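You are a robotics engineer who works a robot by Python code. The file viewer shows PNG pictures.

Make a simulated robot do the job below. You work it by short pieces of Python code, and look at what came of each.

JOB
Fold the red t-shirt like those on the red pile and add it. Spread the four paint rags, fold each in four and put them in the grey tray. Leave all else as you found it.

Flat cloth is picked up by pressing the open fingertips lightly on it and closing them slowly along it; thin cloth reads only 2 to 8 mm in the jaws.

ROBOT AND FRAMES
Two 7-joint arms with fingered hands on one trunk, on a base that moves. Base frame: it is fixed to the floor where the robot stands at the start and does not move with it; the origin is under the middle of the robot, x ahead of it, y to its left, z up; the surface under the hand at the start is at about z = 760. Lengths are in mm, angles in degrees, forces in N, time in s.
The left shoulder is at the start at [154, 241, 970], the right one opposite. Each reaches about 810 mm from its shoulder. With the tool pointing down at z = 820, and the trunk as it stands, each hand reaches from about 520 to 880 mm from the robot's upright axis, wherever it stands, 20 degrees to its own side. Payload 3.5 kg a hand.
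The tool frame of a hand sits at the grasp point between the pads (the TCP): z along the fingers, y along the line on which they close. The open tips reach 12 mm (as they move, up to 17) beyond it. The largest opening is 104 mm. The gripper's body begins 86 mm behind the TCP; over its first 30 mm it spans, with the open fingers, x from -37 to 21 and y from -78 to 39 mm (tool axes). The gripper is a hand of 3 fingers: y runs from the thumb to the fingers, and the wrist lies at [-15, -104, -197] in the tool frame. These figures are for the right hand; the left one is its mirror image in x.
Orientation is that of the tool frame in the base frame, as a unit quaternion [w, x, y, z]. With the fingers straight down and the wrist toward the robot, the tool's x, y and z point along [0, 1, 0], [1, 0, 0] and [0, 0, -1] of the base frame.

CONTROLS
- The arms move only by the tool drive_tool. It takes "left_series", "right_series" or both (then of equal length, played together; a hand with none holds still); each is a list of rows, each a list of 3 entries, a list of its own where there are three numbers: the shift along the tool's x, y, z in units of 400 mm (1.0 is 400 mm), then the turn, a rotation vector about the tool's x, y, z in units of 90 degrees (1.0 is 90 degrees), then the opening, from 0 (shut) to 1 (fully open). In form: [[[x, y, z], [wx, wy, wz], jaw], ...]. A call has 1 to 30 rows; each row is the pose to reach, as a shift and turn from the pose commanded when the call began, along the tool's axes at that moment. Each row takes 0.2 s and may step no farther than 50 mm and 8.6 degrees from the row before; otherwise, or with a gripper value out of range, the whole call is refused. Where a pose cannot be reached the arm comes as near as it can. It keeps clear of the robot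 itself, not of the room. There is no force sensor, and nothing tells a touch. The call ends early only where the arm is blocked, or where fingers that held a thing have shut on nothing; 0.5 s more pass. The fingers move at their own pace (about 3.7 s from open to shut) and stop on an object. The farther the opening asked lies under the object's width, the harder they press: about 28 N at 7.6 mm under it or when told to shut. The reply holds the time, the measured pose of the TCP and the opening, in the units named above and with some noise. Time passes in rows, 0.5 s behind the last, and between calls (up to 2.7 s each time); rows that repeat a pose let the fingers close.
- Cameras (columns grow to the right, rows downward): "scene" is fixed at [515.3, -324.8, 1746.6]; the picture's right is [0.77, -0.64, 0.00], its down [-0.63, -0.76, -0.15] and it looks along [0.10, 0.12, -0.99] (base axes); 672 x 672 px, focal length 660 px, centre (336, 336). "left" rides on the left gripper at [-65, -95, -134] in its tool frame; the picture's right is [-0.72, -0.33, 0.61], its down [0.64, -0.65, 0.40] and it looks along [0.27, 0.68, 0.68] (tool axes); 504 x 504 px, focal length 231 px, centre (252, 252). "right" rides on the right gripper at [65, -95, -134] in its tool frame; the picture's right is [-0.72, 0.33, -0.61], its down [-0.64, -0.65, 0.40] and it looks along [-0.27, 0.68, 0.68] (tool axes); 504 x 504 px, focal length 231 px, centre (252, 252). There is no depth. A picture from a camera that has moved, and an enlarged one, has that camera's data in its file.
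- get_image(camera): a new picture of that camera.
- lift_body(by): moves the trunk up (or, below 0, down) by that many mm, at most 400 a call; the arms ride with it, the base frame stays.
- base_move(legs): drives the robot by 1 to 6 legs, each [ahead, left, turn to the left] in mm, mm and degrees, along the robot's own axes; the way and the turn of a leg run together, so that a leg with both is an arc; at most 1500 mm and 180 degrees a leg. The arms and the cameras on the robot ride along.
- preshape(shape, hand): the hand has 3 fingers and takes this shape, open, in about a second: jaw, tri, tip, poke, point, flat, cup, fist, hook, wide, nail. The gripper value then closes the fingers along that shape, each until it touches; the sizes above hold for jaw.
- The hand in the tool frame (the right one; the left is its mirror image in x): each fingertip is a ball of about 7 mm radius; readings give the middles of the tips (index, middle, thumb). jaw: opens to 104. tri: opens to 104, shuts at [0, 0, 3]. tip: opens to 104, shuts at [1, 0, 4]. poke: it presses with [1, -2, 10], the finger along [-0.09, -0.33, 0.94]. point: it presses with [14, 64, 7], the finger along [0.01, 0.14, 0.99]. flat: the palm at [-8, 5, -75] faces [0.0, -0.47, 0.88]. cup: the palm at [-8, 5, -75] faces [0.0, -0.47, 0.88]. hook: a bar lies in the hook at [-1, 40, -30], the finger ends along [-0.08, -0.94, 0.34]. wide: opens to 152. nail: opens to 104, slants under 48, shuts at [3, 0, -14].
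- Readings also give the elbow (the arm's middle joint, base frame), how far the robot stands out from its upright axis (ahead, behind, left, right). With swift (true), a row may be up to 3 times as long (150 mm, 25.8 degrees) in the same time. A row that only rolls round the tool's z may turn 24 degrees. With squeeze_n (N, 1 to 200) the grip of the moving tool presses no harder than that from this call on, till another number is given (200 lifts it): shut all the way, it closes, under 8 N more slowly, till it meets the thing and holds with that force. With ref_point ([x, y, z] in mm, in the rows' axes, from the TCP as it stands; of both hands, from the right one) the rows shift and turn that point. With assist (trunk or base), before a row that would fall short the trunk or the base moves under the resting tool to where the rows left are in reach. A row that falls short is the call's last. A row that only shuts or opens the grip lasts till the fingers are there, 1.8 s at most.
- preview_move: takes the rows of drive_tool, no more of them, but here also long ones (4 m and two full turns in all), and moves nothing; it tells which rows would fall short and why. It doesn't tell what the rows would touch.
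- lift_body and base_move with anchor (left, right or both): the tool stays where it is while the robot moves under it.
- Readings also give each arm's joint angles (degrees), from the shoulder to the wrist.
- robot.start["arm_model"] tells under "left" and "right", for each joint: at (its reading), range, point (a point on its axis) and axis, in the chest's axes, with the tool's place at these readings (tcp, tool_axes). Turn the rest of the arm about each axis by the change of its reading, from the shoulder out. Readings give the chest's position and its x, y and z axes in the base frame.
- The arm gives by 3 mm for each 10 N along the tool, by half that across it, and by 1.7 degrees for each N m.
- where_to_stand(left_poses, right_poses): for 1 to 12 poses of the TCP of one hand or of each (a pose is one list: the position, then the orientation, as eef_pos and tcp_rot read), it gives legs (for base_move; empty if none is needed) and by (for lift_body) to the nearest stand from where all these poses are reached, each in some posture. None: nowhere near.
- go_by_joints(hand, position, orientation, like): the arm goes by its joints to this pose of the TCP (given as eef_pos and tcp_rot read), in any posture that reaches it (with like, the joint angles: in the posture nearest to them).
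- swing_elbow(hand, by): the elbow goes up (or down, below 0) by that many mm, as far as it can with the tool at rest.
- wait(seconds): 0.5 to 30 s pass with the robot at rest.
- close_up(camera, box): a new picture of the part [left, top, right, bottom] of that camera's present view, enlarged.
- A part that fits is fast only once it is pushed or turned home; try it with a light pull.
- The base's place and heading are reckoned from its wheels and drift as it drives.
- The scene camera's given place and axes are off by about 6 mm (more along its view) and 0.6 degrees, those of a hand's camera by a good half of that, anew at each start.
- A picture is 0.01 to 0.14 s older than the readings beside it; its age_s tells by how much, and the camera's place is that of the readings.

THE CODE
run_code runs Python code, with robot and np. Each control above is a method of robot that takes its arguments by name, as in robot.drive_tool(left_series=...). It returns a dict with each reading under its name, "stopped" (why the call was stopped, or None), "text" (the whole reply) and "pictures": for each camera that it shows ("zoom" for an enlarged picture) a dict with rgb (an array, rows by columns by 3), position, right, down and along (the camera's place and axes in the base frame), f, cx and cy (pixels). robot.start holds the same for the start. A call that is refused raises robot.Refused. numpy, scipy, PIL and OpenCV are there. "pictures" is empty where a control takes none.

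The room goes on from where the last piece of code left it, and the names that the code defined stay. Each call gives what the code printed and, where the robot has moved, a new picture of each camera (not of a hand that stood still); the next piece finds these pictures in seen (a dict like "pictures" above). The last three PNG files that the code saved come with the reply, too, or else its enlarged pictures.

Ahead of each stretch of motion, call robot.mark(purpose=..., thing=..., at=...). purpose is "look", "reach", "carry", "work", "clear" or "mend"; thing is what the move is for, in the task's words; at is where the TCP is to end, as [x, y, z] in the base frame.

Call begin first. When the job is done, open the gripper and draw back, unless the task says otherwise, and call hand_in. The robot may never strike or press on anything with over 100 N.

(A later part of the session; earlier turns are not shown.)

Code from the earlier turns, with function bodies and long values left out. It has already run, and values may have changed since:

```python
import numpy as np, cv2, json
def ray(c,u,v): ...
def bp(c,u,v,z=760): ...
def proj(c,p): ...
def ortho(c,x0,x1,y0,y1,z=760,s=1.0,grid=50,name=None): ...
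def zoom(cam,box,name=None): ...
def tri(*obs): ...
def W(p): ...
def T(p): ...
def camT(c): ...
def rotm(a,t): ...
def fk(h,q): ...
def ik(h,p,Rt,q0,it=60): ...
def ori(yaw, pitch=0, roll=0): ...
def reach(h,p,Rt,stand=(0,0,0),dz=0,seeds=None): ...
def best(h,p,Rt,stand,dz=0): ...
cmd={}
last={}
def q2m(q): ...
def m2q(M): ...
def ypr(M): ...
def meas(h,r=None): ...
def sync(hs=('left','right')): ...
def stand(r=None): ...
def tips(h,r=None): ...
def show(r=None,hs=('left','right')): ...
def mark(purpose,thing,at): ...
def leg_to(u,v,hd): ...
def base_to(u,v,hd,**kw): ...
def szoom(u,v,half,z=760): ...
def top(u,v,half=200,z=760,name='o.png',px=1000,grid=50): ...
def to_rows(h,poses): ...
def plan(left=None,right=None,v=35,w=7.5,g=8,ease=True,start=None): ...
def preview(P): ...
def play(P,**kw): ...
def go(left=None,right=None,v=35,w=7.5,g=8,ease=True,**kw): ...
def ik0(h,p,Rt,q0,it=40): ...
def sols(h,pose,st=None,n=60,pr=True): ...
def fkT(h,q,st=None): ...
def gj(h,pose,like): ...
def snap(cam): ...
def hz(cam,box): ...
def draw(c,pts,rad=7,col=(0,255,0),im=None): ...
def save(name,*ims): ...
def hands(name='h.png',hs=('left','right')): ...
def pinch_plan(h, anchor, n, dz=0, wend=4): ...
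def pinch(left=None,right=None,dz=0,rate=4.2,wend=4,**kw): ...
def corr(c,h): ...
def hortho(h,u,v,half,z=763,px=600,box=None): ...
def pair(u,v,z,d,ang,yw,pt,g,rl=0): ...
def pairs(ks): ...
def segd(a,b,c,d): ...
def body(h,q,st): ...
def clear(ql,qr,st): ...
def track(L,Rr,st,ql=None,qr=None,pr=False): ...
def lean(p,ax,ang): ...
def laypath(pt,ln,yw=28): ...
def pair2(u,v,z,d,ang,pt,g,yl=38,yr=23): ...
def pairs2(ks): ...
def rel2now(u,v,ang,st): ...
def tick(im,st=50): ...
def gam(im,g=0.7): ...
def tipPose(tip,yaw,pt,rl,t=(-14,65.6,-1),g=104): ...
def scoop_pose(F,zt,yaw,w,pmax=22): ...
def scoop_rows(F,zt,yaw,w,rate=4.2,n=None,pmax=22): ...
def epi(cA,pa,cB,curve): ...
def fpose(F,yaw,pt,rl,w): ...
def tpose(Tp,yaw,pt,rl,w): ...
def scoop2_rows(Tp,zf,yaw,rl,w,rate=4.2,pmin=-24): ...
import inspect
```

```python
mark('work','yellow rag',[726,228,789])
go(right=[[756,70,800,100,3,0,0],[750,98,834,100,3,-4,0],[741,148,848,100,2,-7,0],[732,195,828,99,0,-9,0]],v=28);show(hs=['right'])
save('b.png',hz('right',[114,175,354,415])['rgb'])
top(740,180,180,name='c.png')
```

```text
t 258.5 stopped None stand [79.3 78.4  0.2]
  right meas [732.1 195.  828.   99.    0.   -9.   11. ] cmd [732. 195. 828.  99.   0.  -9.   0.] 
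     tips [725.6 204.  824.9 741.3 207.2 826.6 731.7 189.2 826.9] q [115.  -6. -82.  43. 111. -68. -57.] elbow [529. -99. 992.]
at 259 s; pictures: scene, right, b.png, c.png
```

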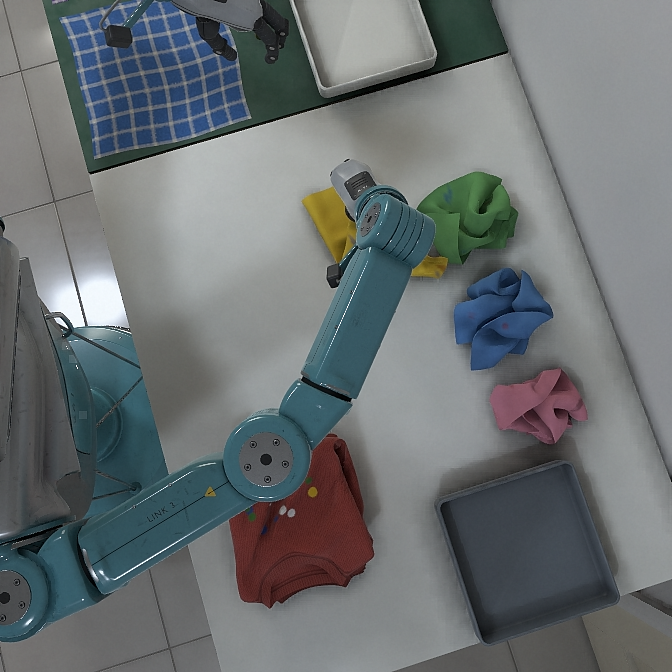

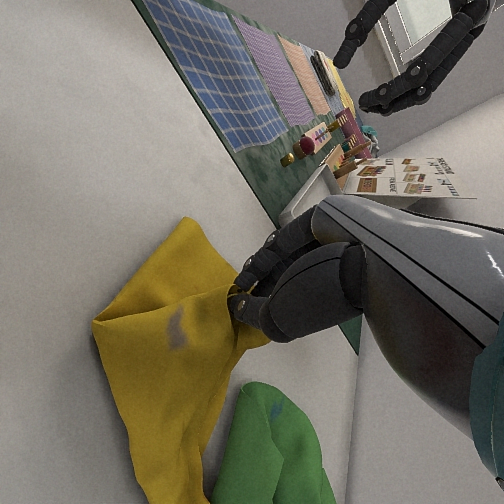

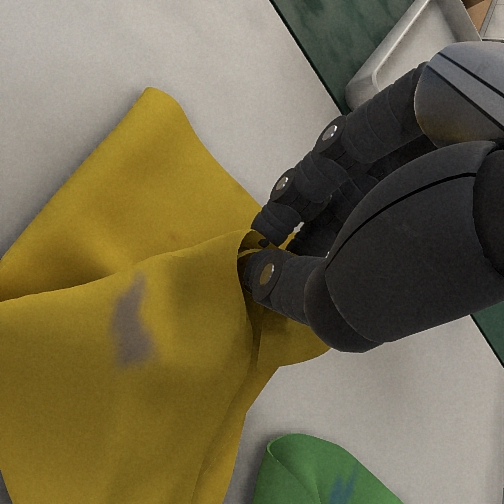

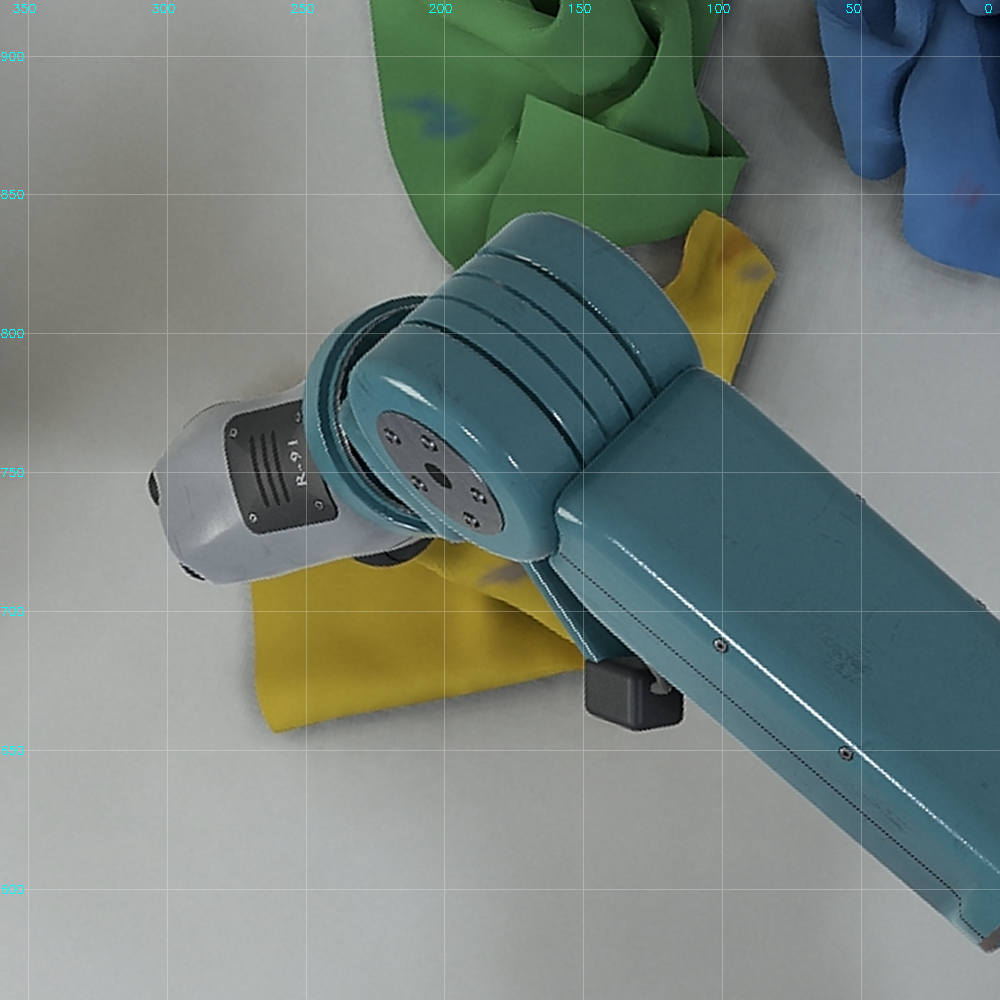

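```python
save('a.png',hz('right',[40,200,344,504])['rgb'])
c=snap('left');save('b.png',c['rgb'])
print(proj(c,np.array([740,170,790.])))
save('c.png',hortho('right',750,150,130,z=765,px=900,box=[40,200,344,504]))
```

```text
[382.6 170.9]
at 259 s; pictures: a.png, b.png, c.png
```

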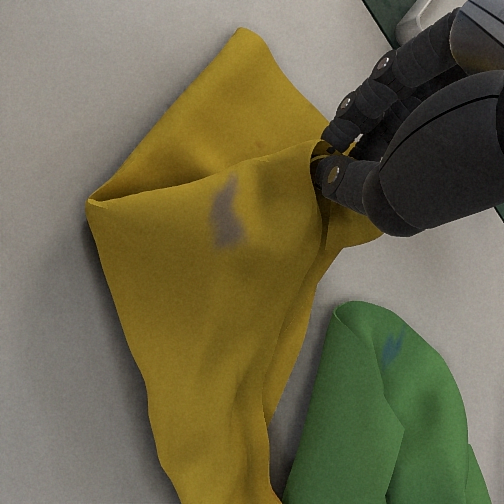

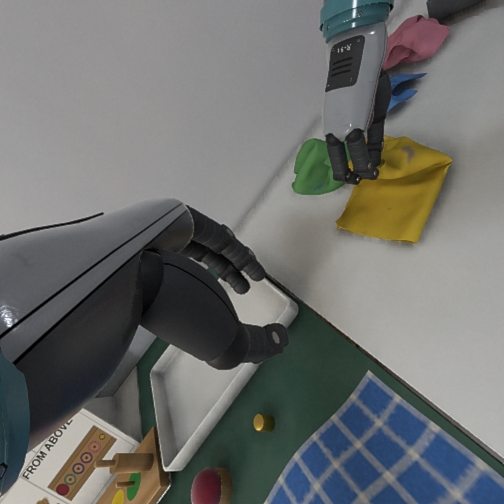

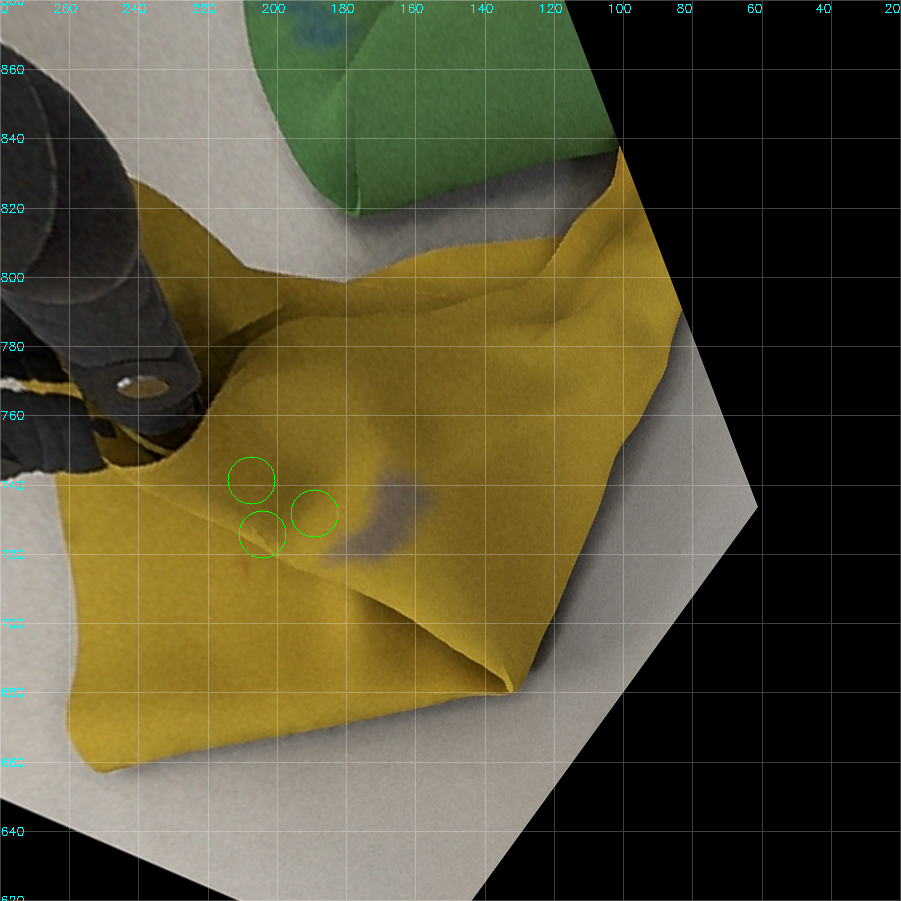

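```python
cl=corr(hz('left',[325,115,465,255]),'left');save('a.png',gam(cl['rgb'],0.7) if True else cl['rgb'])
cr=corr(hz('right',[185,245,305,365]),'right');save('b.png',gam(cr['rgb'],0.7))
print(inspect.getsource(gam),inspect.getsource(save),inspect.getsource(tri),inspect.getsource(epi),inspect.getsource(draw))
```

```text
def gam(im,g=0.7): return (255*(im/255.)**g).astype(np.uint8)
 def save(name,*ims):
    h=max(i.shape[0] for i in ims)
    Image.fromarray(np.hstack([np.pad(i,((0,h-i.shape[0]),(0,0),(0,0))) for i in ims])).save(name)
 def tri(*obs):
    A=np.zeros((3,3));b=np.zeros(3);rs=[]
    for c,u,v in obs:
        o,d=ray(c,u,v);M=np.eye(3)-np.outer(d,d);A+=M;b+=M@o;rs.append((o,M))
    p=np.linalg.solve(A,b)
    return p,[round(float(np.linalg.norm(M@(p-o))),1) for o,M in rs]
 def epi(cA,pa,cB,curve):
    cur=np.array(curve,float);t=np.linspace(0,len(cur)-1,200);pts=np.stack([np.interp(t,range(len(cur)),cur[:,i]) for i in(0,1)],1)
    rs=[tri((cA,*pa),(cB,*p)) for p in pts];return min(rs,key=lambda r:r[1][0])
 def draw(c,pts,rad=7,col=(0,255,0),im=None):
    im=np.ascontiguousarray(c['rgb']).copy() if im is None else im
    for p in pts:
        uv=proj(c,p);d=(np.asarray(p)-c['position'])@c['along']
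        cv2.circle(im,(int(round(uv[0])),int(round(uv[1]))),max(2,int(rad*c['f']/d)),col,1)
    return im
at 259 s; pictures: a.png, b.png
```

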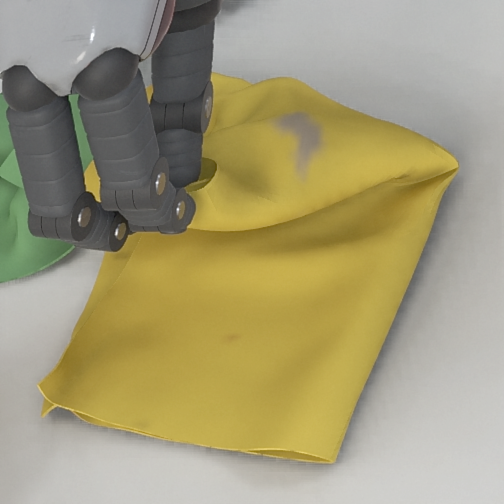

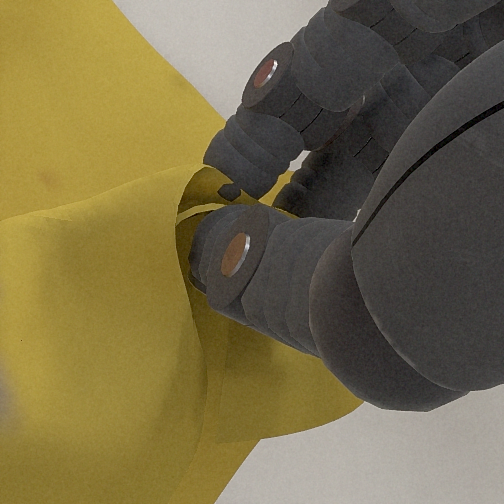

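```python
mark('mend','yellow rag',[762,45,782])
go(right=[[741,148,846,100,2,-7,0],[751,92,830,100,3,-4,0],[758,58,800,100,3,0,0],[761,44,781,100,3,0,0]],v=30);show(hs=['right'])
save('b.png',hz('right',[114,195,334,415])['rgb'])
top(740,140,180,name='c.png')
```

```text
t 260.6 stopped None stand [79.3 78.5  0.2]
  right meas [760.7  44.2 781.   99.9   3.   -0.1  11. ] cmd [761.  44. 781. 100.   3.   0.   0.] 
     tips [753.5  53.1 779.2 769.3  56.6 778.5 760.2  38.4 779.8] q [109.   7. -79.  35. 118. -82. -74.] elbow [ 535. -171.  961.]
at 261 s; pictures: scene, right, b.png, c.png
```

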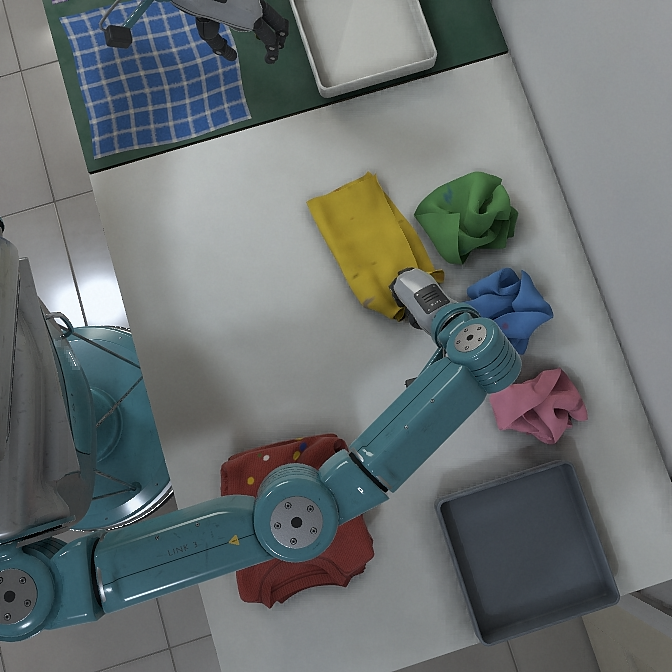

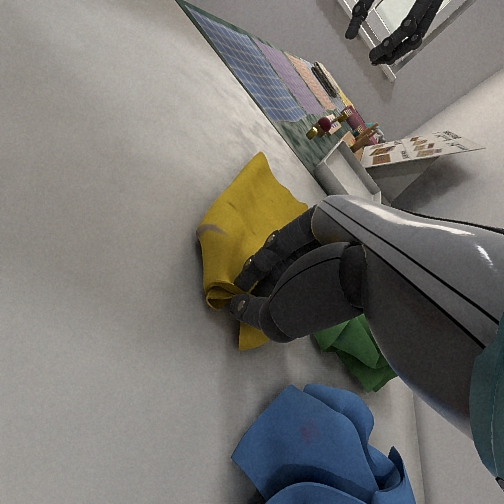

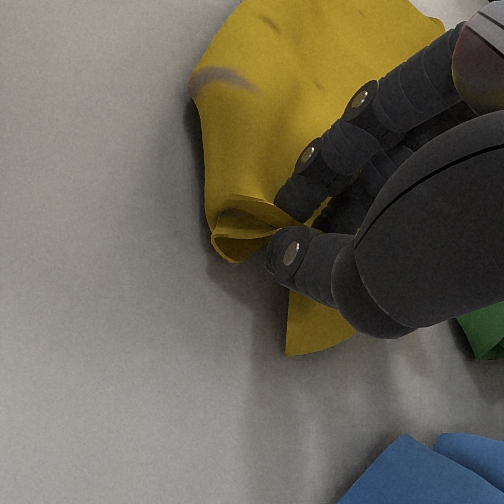

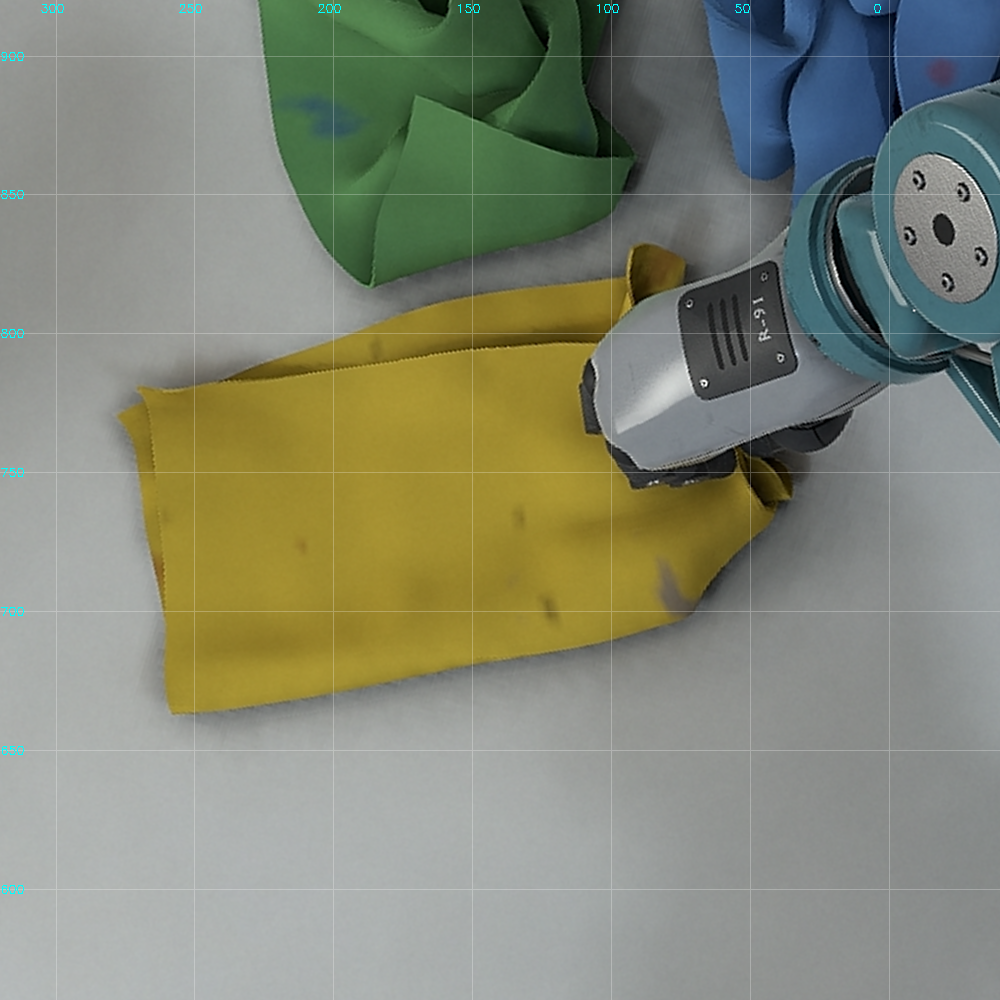

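```python
mark('mend','yellow rag',[765,15,830])
go(right=[[764,30,782,100,3,0,28],[766,18,800,100,3,0,40],[768,5,835,100,3,0,44]],v=22,g=6);show(hs=['right'])
save('b.png',hortho('right',765,60,90,z=765,px=900,box=[110,170,350,410]))
top(740,140,180,name='c.png')
```

```text
t 263.2 stopped None stand [79.3 78.4  0.2]
  right meas [768.3   5.2 835.4  99.8   3.   -0.1  42.1] cmd [768.   5. 835. 100.   3.   0.  44.] 
     tips [757.4  33.2 833.6 774.   36.1 833.  773.2 -24.  831.2] q [114.   9. -76.  31. 117. -90. -76.] elbow [ 535. -180.  989.]
at 263 s; pictures: scene, right, b.png, c.png
```

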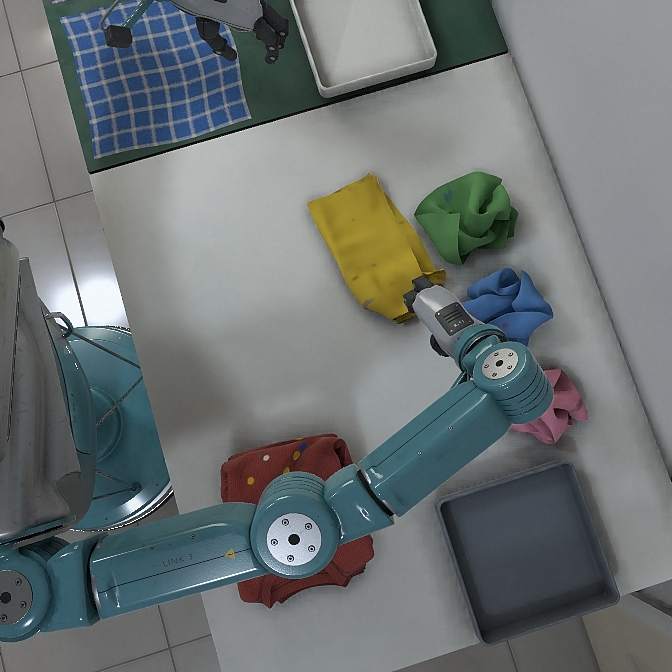

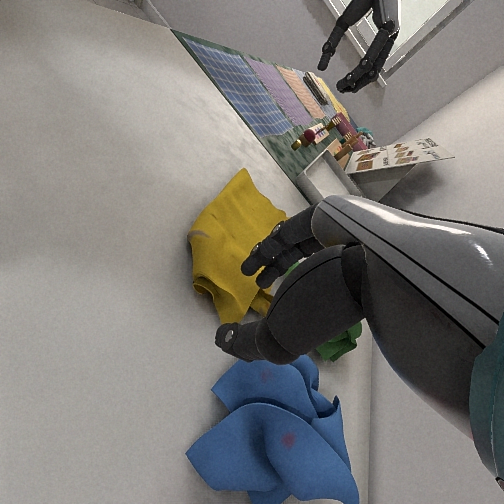

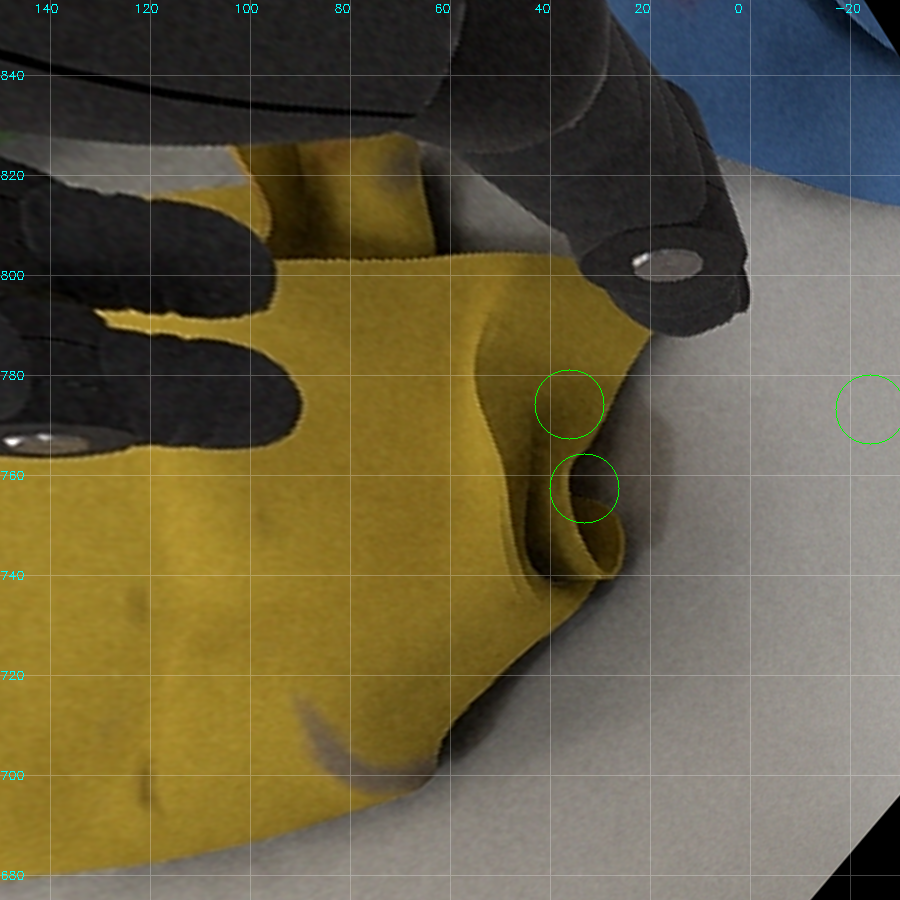

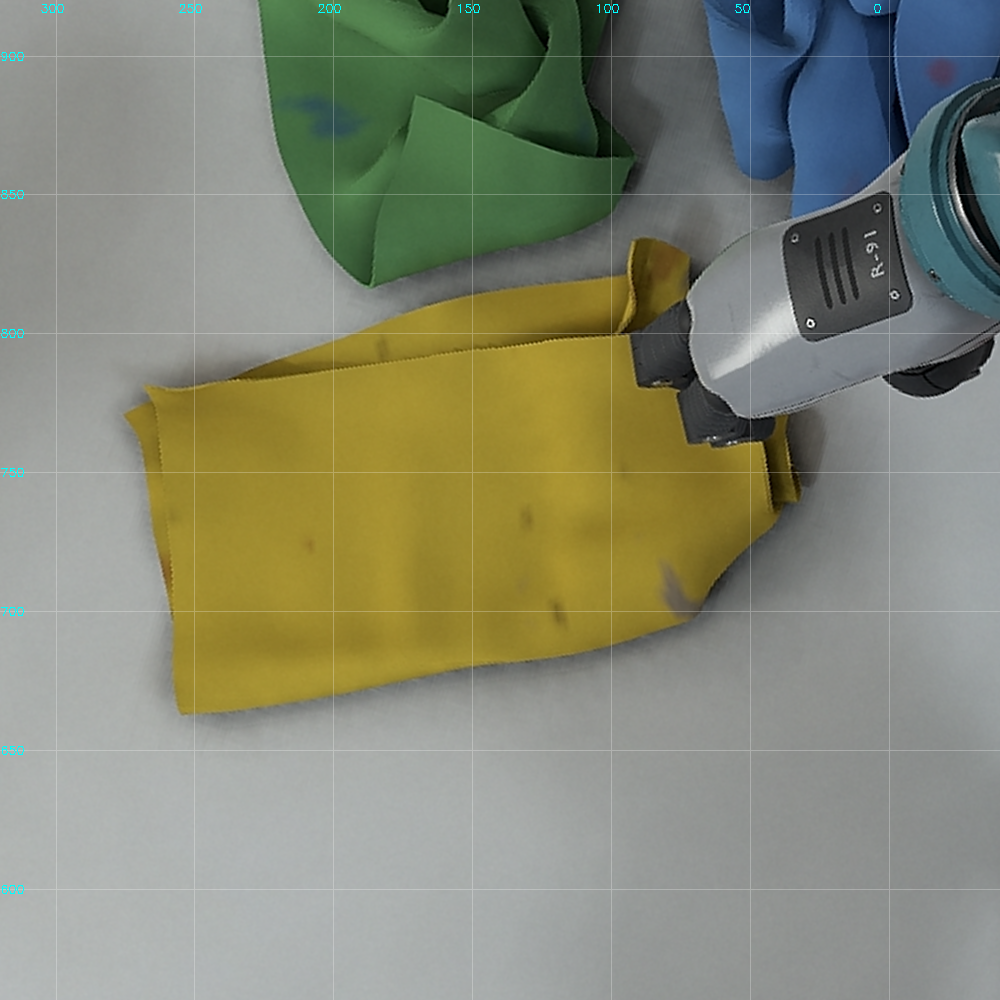

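```python
cr=corr(hz('right',[170,250,310,390]),'right');save('a.png',gam(cr['rgb'],0.7))
c=snap('left');p=proj(c,np.array([790,40,770.]));print(p)
cl=corr(hz('left',[p[0]-42,p[1]-42,p[0]+42,p[1]+42]),'left');save('b.png',cl['rgb'])
cs=szoom(800,50,70,765);save('c.png',cs['rgb'])
print(robot.start['arm_model']['right'])
```

```text
[404.4 116.2]
{'at': [-24.55, 73.79, 96.69, 134.74, 97.85, -100.25, 29.1], 'range': [[-66.0, 170.0], [-23.0, 147.0], [-147.0, 147.0], [2.0, 144.0], [-164.0, 164.0], [-115.0, 115.0], [-172.0, 172.0]], 'point': [[20.0, -173.5, 0.0], [20.0, -240.5, 0.0], [9.5, -327.4, -23.0], [-6.6, -538.1, -50.3], [22.5, -520.6, 36.9], [77.0, -430.0, 193.9], [124.2, -429.9, 165.7]], 'axis': [[0.0, -1.0, 0.0], [-0.9096, 0.0, 0.4155], [-0.116, -0.9602, -0.2539], [-0.9499, 0.0325, 0.3109], [0.2878, 0.479, 0.8293], [0.2504, -0.8735, 0.4175], [0.8584, 0.0009, -0.513]], 'slides': [False, False, False, False, False, False, False], 'tcp': [248.0, -414.7, 50.6], 'tool_axes': [[-0.0011, 1.0, -0.0001], [0.9263, 0.001, 0.3768], [0.3768, 0.0003, -0.9263]]}
at 263 s; pictures: a.png, b.png, c.png
```

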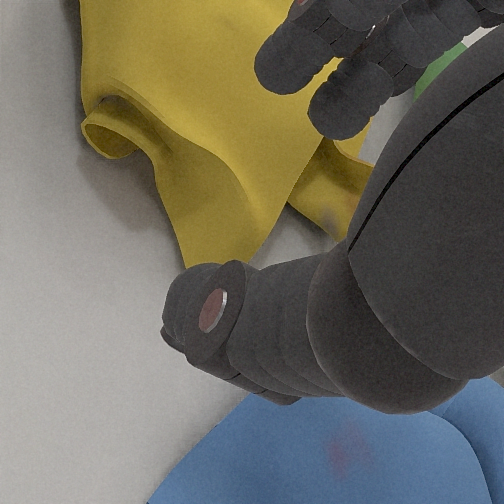

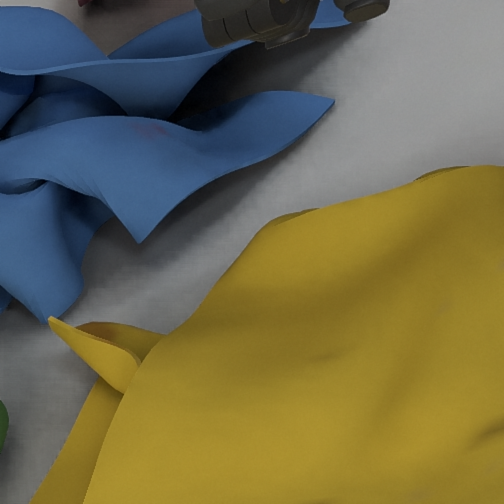

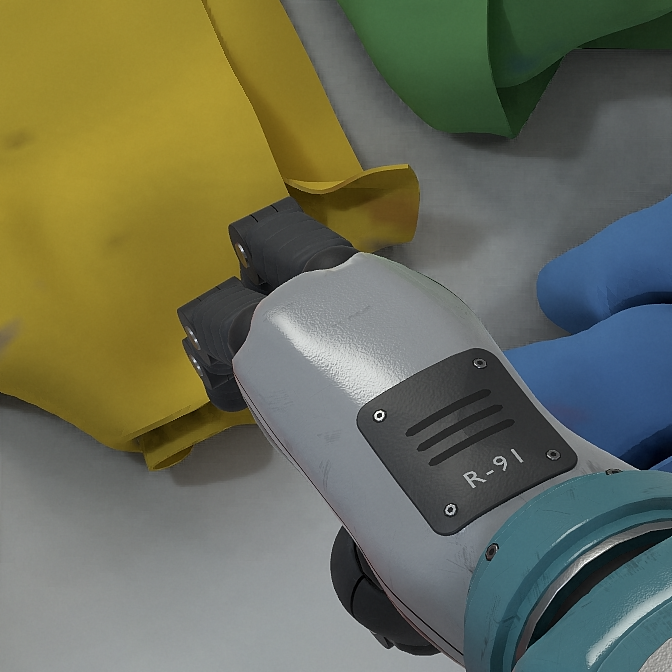

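```python
print(tri((cs,408,165),(cl,50,318)))
print('ridge',epi(cs,(345,182),cl,[(50,318),(90,338),(130,352),(140,365),(125,393)]))
print('base',tri((cs,361,170),(cl,97,381)))
print('loop',bp(cs,415,240,770), bp(cr,290,205,763),bp(cr,345,248,768))
print('Bp',bp(cr,200,300,763),bp(cr,240,262,763),bp(cr,185,268,763))
print('blue',bp(cs,538,285,775),bp(cs,505,350,775), tri((cs,505,350),(cl,140,242)))
print('curl',tri((cs,152,470),(cr,83,122)))
```

```text
(array([821.8,  82.3, 799.7]), [2.9, 2.9])
ridge (array([807.8,  85.3, 796.4]), [0.0, 0.0])
base (array([812.5,  87.6, 780.8]), [4.4, 4.4])
loop [826.5  69.6 770. ] [806.7  64.5 763. ] [828.9  64.8 768. ]
Bp [798.3  17.1 763. ] [802.5  35.4 763. ] [789.3  20.7 763. ]
blue [853.   47.2 775. ] [838.7  33.  775. ] (array([834.7,  30.5, 779.1]), [3.4, 3.4])
curl (array([740.3,  31.9, 760. ]), [0.1, 0.1])
at 263 s; pictures: none, as the robot has not moved
```

```python
K=[[790,45,838,94,2,-6,38],[813,75,822,90,0,-10,34]]
P=plan(right=K,v=25);print(preview(P))
mark('mend','yellow rag',[813,75,787])
play(P);show(hs=['right'])
cr=corr(hz('right',[150,230,310,390]),'right')
cs=szoom(810,70,70,780)
save('a.png',gam(cr['rgb'],0.7),cs['rgb'])
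c=snap('left');p=proj(c,np.array([810,70,790.]))
cl=corr(hz('left',[p[0]-42,p[1]-42,p[0]+42,p[1]+42]),'left');save('b.png',draw(cl,tips('right')))
```

```text
every row is in reach
right fingertips at the last pose, as now bent (base frame): [[785.0, -216.0, 817.0], [800.0, -222.0, 820.0], [767.0, -272.0, 819.0]]
t 264.7 stopped None stand [79.3 78.4  0.2]
  right meas [812.8  75.3 822.2  90.1  -0.3 -10.1  35.6] cmd [813.  75. 822.  90.  -0. -10.  34.] 
     tips [807.4  99.1 817.4 824.1  99.5 819.9 812.8  50.1 819.8] q [114.  -1. -77.  27. 109. -73. -69.] elbow [ 534. -129.  989.]
at 265 s; pictures: scene, right, a.png, b.png
```

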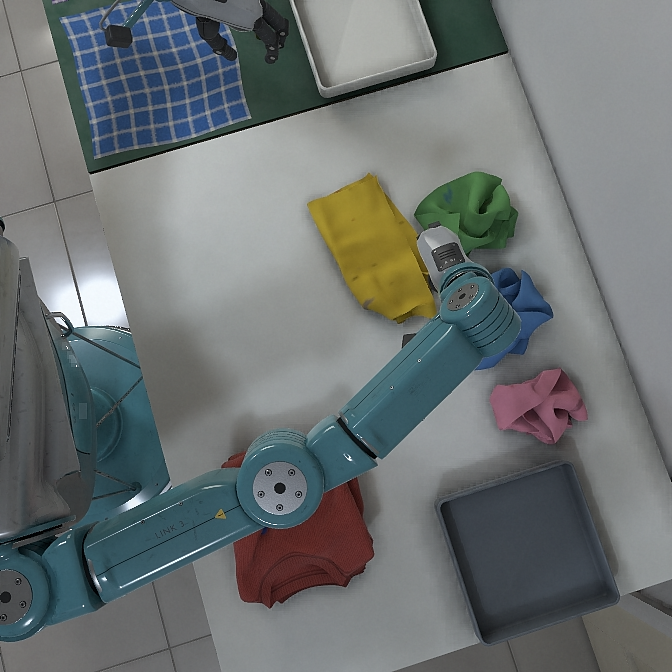

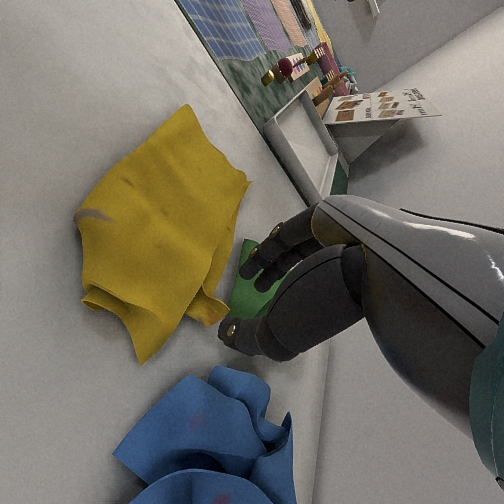

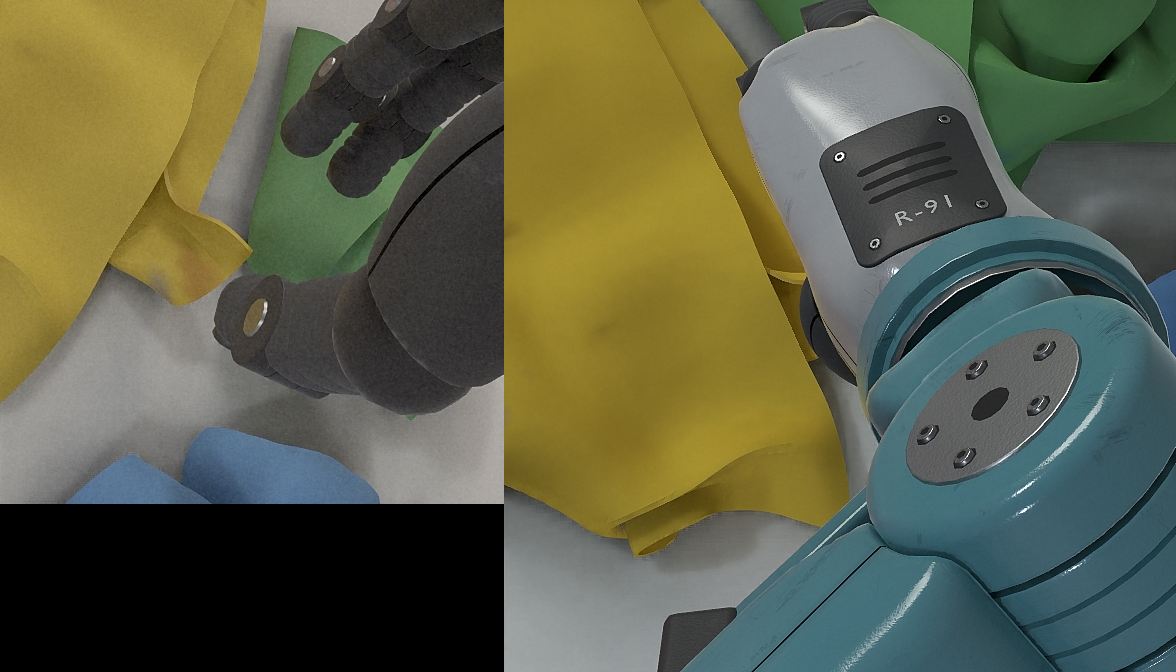

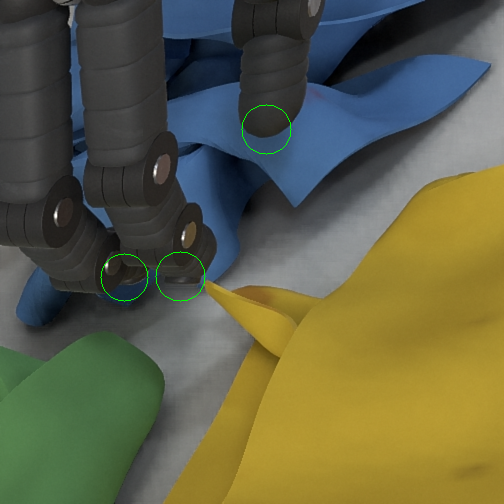

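```python
print(tri((cr,251,250),(cl,204,283)))
print('ridge',epi(cr,(180,208),cl,[(204,283),(245,302),(285,316),(297,328),(280,357)]))
print('under top',tri((cr,164,173),(cl,280,357)))
print('loop top',epi(cr,(175,305),cl,[(235,291),(255,287),(290,290),(320,298)]),epi(cr,(215,285),cl,[(204,283),(235,291),(255,287),(290,290),(320,298)]))
save('b.png',hortho('right',780,60,90,z=765,px=900,box=[60,200,280,420]))
```

```text
(array([823.5,  76.7, 795.4]), [0.6, 0.6])
ridge (array([804.2,  78.1, 783.5]), [0.0, 0.0])
under top (array([798.8,  87.5, 776.6]), [1.1, 1.1])
loop top (array([820.8,  59.8, 776.8]), [0.0, 0.0]) (array([824.6,  67.8, 784.2]), [0.0, 0.0])
at 265 s; pictures: b.png
```

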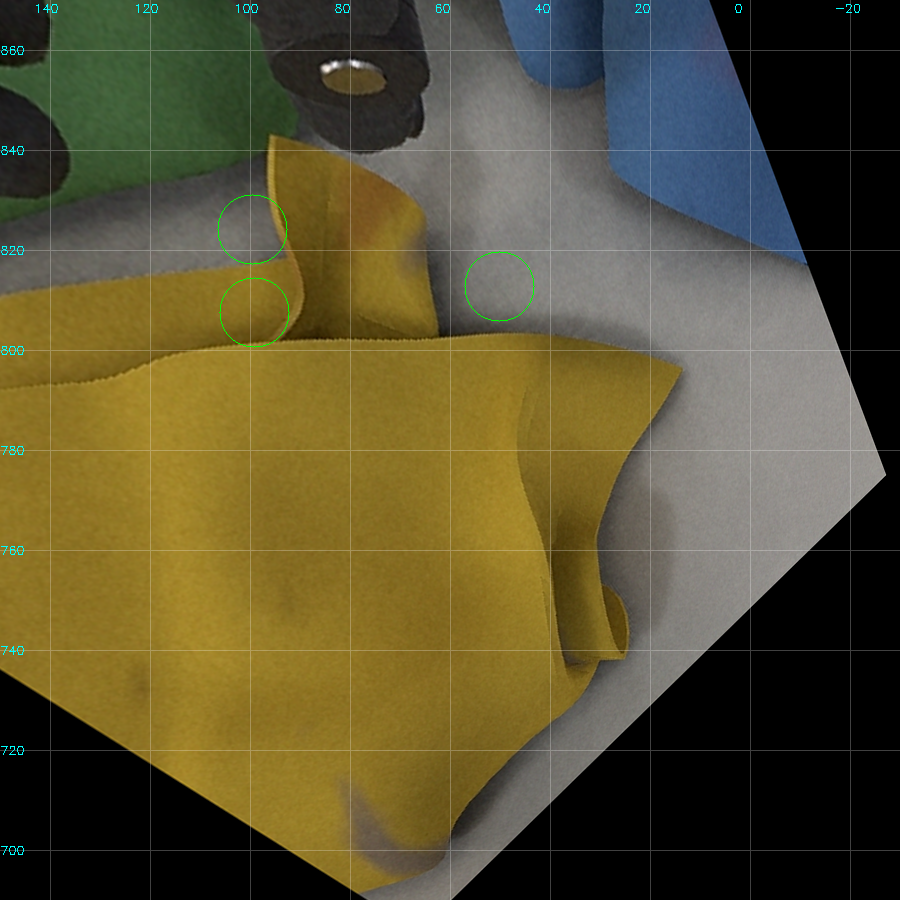

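```python
go(right=[[818,75,786,90,0,-10,34]],v=22)
r=pinch(right=-0.6,squeeze_n=10);show(hs=['right'])
cr=corr(hz('right',[150,230,310,390]),'right')
c=snap('left');p=proj(c,np.array([810,70,790.]))
cl=corr(hz('left',[p[0]-42,p[1]-42,p[0]+42,p[1]+42]),'left');save('b.png',gam(cr['rgb']),cl['rgb'])
```

```text
t 268.6 stopped None stand [79.3 78.4  0.2]
  right meas [818.3  66.2 786.1  90.1  -0.3 -10.1   0. ] cmd [818.  66. 786.  90.   0. -10.   0.] 
     tips [811.8  67.6 782.  830.7  66.5 783.7 820.4  61.6 782.2] q [110.  -1. -76.  24. 107. -72. -73.] elbow [ 535. -128.  970.]
at 269 s; pictures: scene, right, b.png
```

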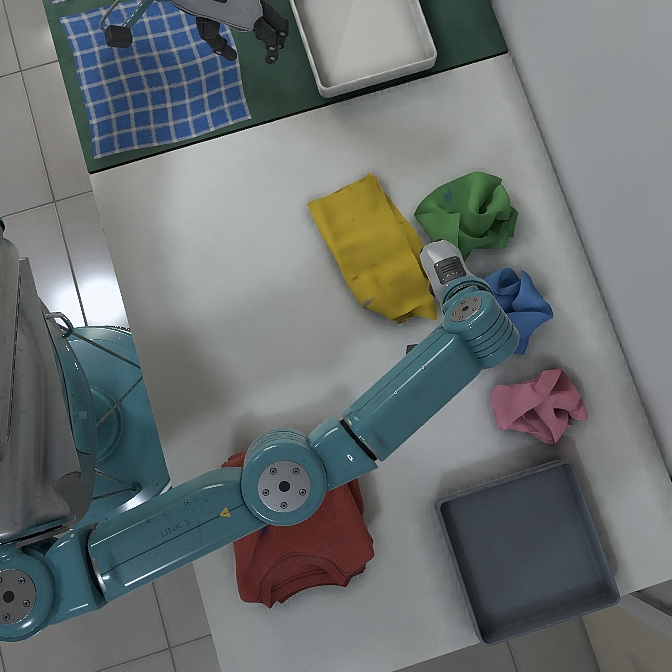

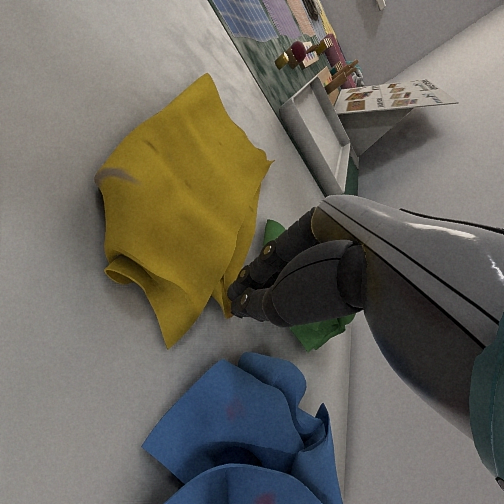

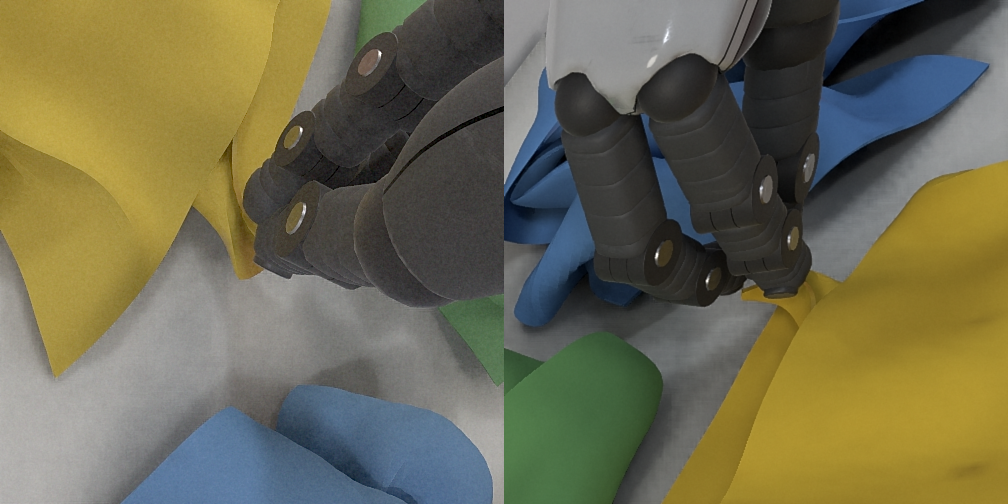

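```python
go(right=[[816,72,800,90,0,-8,20],[815,77,797,90,0,-6,44],[815,77,772,90,2,-5,44]],v=20,g=6);show(hs=['right'])
cr=corr(hz('right',[150,230,310,390]),'right')
c=snap('left');p=proj(c,np.array([810,70,790.]))
cl=corr(hz('left',[p[0]-42,p[1]-42,p[0]+42,p[1]+42]),'left');save('b.png',gam(cr['rgb']),cl['rgb'])
```

```text
t 270.6 stopped None stand [79.3 78.4  0.2]
  right meas [812.5  73.1 799.6  90.1  -0.1  -7.9  30.6] cmd [815.  77. 772.  90.   2.  -5.  44.] 
     tips [807.1  96.2 794.7 823.8  95.3 797.5 813.9  50.  796.4] q [112.  -8. -71.  11. 105. -76. -77.] elbow [528. -93. 985.]
at 271 s; pictures: scene, right, b.png
```

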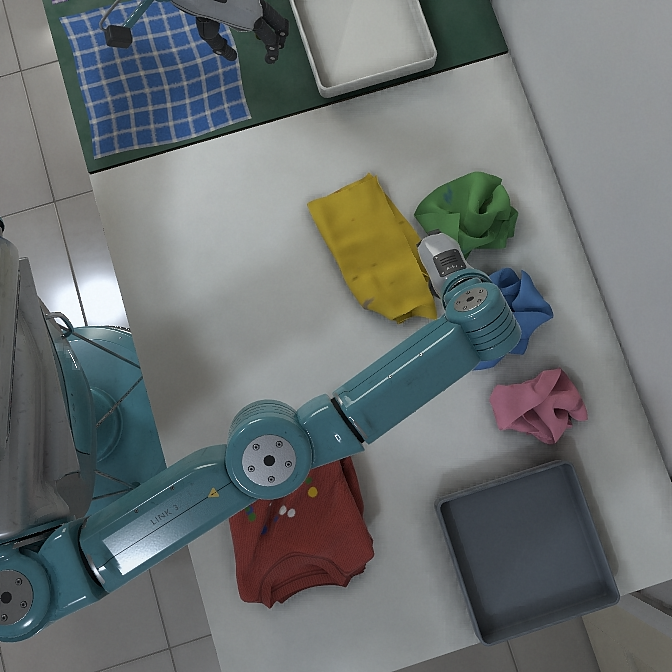

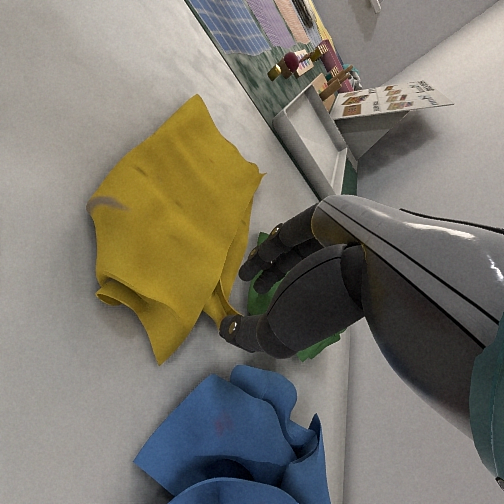

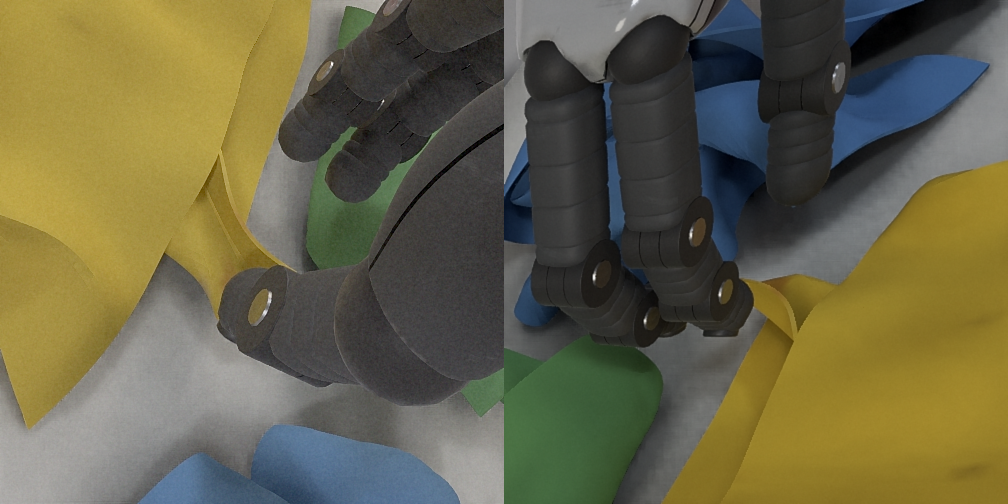

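```python
print(last['r']['text'][:500])
def play(P,**kw):
    n=len(next(iter(P.values())));k=int(np.ceil(n/30));ed=np.linspace(0,n,k+1).round().astype(int)
    for a,b in zip(ed[:-1],ed[1:]):
        r=robot.drive_tool(**{h+'_series':to_rows(h,A[a:b]) for h,A in P.items()},**kw);last['r']=r
        for h,A in P.items(): cmd[h]=A[b-1].copy()
        if r['stopped']:
            print('STOPPED',r['stopped']);sync(tuple(P));return r
        if 'short' in r['text'] or 'not reach' in r['text']:
            print('SHORT',r['text'][:400]);return r
    return r
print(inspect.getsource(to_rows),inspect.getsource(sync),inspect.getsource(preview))
print({k:v for k,v in last['r'].items() if k not in('pictures','text')})
```

```text
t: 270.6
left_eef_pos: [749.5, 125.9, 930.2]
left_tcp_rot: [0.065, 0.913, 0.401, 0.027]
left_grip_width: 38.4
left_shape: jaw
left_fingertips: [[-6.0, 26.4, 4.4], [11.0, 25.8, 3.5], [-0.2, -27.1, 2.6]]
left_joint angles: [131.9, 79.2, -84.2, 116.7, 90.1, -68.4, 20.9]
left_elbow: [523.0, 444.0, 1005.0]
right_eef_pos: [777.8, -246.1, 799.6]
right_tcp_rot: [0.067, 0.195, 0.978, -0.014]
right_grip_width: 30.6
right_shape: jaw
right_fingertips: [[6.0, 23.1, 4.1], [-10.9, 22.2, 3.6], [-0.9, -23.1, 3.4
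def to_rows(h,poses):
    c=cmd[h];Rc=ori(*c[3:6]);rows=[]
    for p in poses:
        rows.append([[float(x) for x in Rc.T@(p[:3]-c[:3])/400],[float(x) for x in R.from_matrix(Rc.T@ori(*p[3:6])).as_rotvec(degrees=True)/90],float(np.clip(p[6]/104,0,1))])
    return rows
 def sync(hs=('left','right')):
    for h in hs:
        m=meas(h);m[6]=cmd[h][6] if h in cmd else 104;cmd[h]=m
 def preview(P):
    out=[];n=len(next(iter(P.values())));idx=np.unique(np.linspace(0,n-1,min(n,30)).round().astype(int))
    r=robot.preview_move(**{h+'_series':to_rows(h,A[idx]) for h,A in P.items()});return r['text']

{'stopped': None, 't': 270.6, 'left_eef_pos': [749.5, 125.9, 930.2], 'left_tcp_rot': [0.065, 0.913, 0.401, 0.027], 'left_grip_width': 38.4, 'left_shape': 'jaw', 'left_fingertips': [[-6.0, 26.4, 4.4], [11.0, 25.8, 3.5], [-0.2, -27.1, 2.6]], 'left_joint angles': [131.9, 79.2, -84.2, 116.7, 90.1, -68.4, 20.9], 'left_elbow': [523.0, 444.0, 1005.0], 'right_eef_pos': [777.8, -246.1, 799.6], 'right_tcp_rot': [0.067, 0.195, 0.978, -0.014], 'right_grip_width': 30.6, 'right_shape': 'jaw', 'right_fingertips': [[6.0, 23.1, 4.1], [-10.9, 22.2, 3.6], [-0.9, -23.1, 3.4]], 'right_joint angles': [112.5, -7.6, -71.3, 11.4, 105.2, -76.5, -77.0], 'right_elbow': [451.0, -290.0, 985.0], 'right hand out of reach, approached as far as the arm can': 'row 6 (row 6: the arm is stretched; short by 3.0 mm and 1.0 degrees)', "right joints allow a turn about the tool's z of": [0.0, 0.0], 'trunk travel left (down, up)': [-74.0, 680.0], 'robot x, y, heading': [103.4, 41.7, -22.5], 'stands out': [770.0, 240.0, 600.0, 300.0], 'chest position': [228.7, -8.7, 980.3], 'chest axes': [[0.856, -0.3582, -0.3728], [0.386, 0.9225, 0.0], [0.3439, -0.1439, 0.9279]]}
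at 271 s; pictures: none, as the robot has not moved
```

```python
sync(('right',));print(cmd['right'])
P=plan(right=[[812,76,792,72,2,-5,42]],v=20,g=6);print(preview(P))
play(P);show(hs=['right'])
P=plan(right=[[812,76,772,72,2,-5,42]],v=20,g=6);print(preview(P))
cr=corr(hz('right',[150,230,310,390]),'right')
c=snap('left');p=proj(c,np.array([810,70,790.]))
cl=corr(hz('left',[p[0]-42,p[1]-42,p[0]+42,p[1]+42]),'left');save('b.png',gam(cr['rgb']),cl['rgb'])
```

```text
[812.5  73.1 799.6  90.1  -0.1  -7.9  44. ]
every row is in reach
right fingertips at the last pose, as now bent (base frame): [[789.0, -223.0, 788.0], [801.0, -234.0, 789.0], [764.0, -262.0, 788.0]]
t 271.9 stopped None stand [79.3 78.5  0.2]
  right meas [811.9  75.6 791.8  72.    2.2  -5.   41.9] cmd [812.  76. 792.  72.   2.  -5.  42.] 
     tips [815.6 104.9 787.6 831.4  99.1 790.1 803.8  48.  788.2] q [107.   7. -74.  45.  97. -63. -41.] elbow [ 534. -171.  957.]
every row is in reach
right fingertips at the last pose, as now bent (base frame): [[792.0, -219.0, 768.0], [805.0, -230.0, 770.0], [759.0, -266.0, 768.0]]
at 272 s; pictures: scene, right, b.png
```

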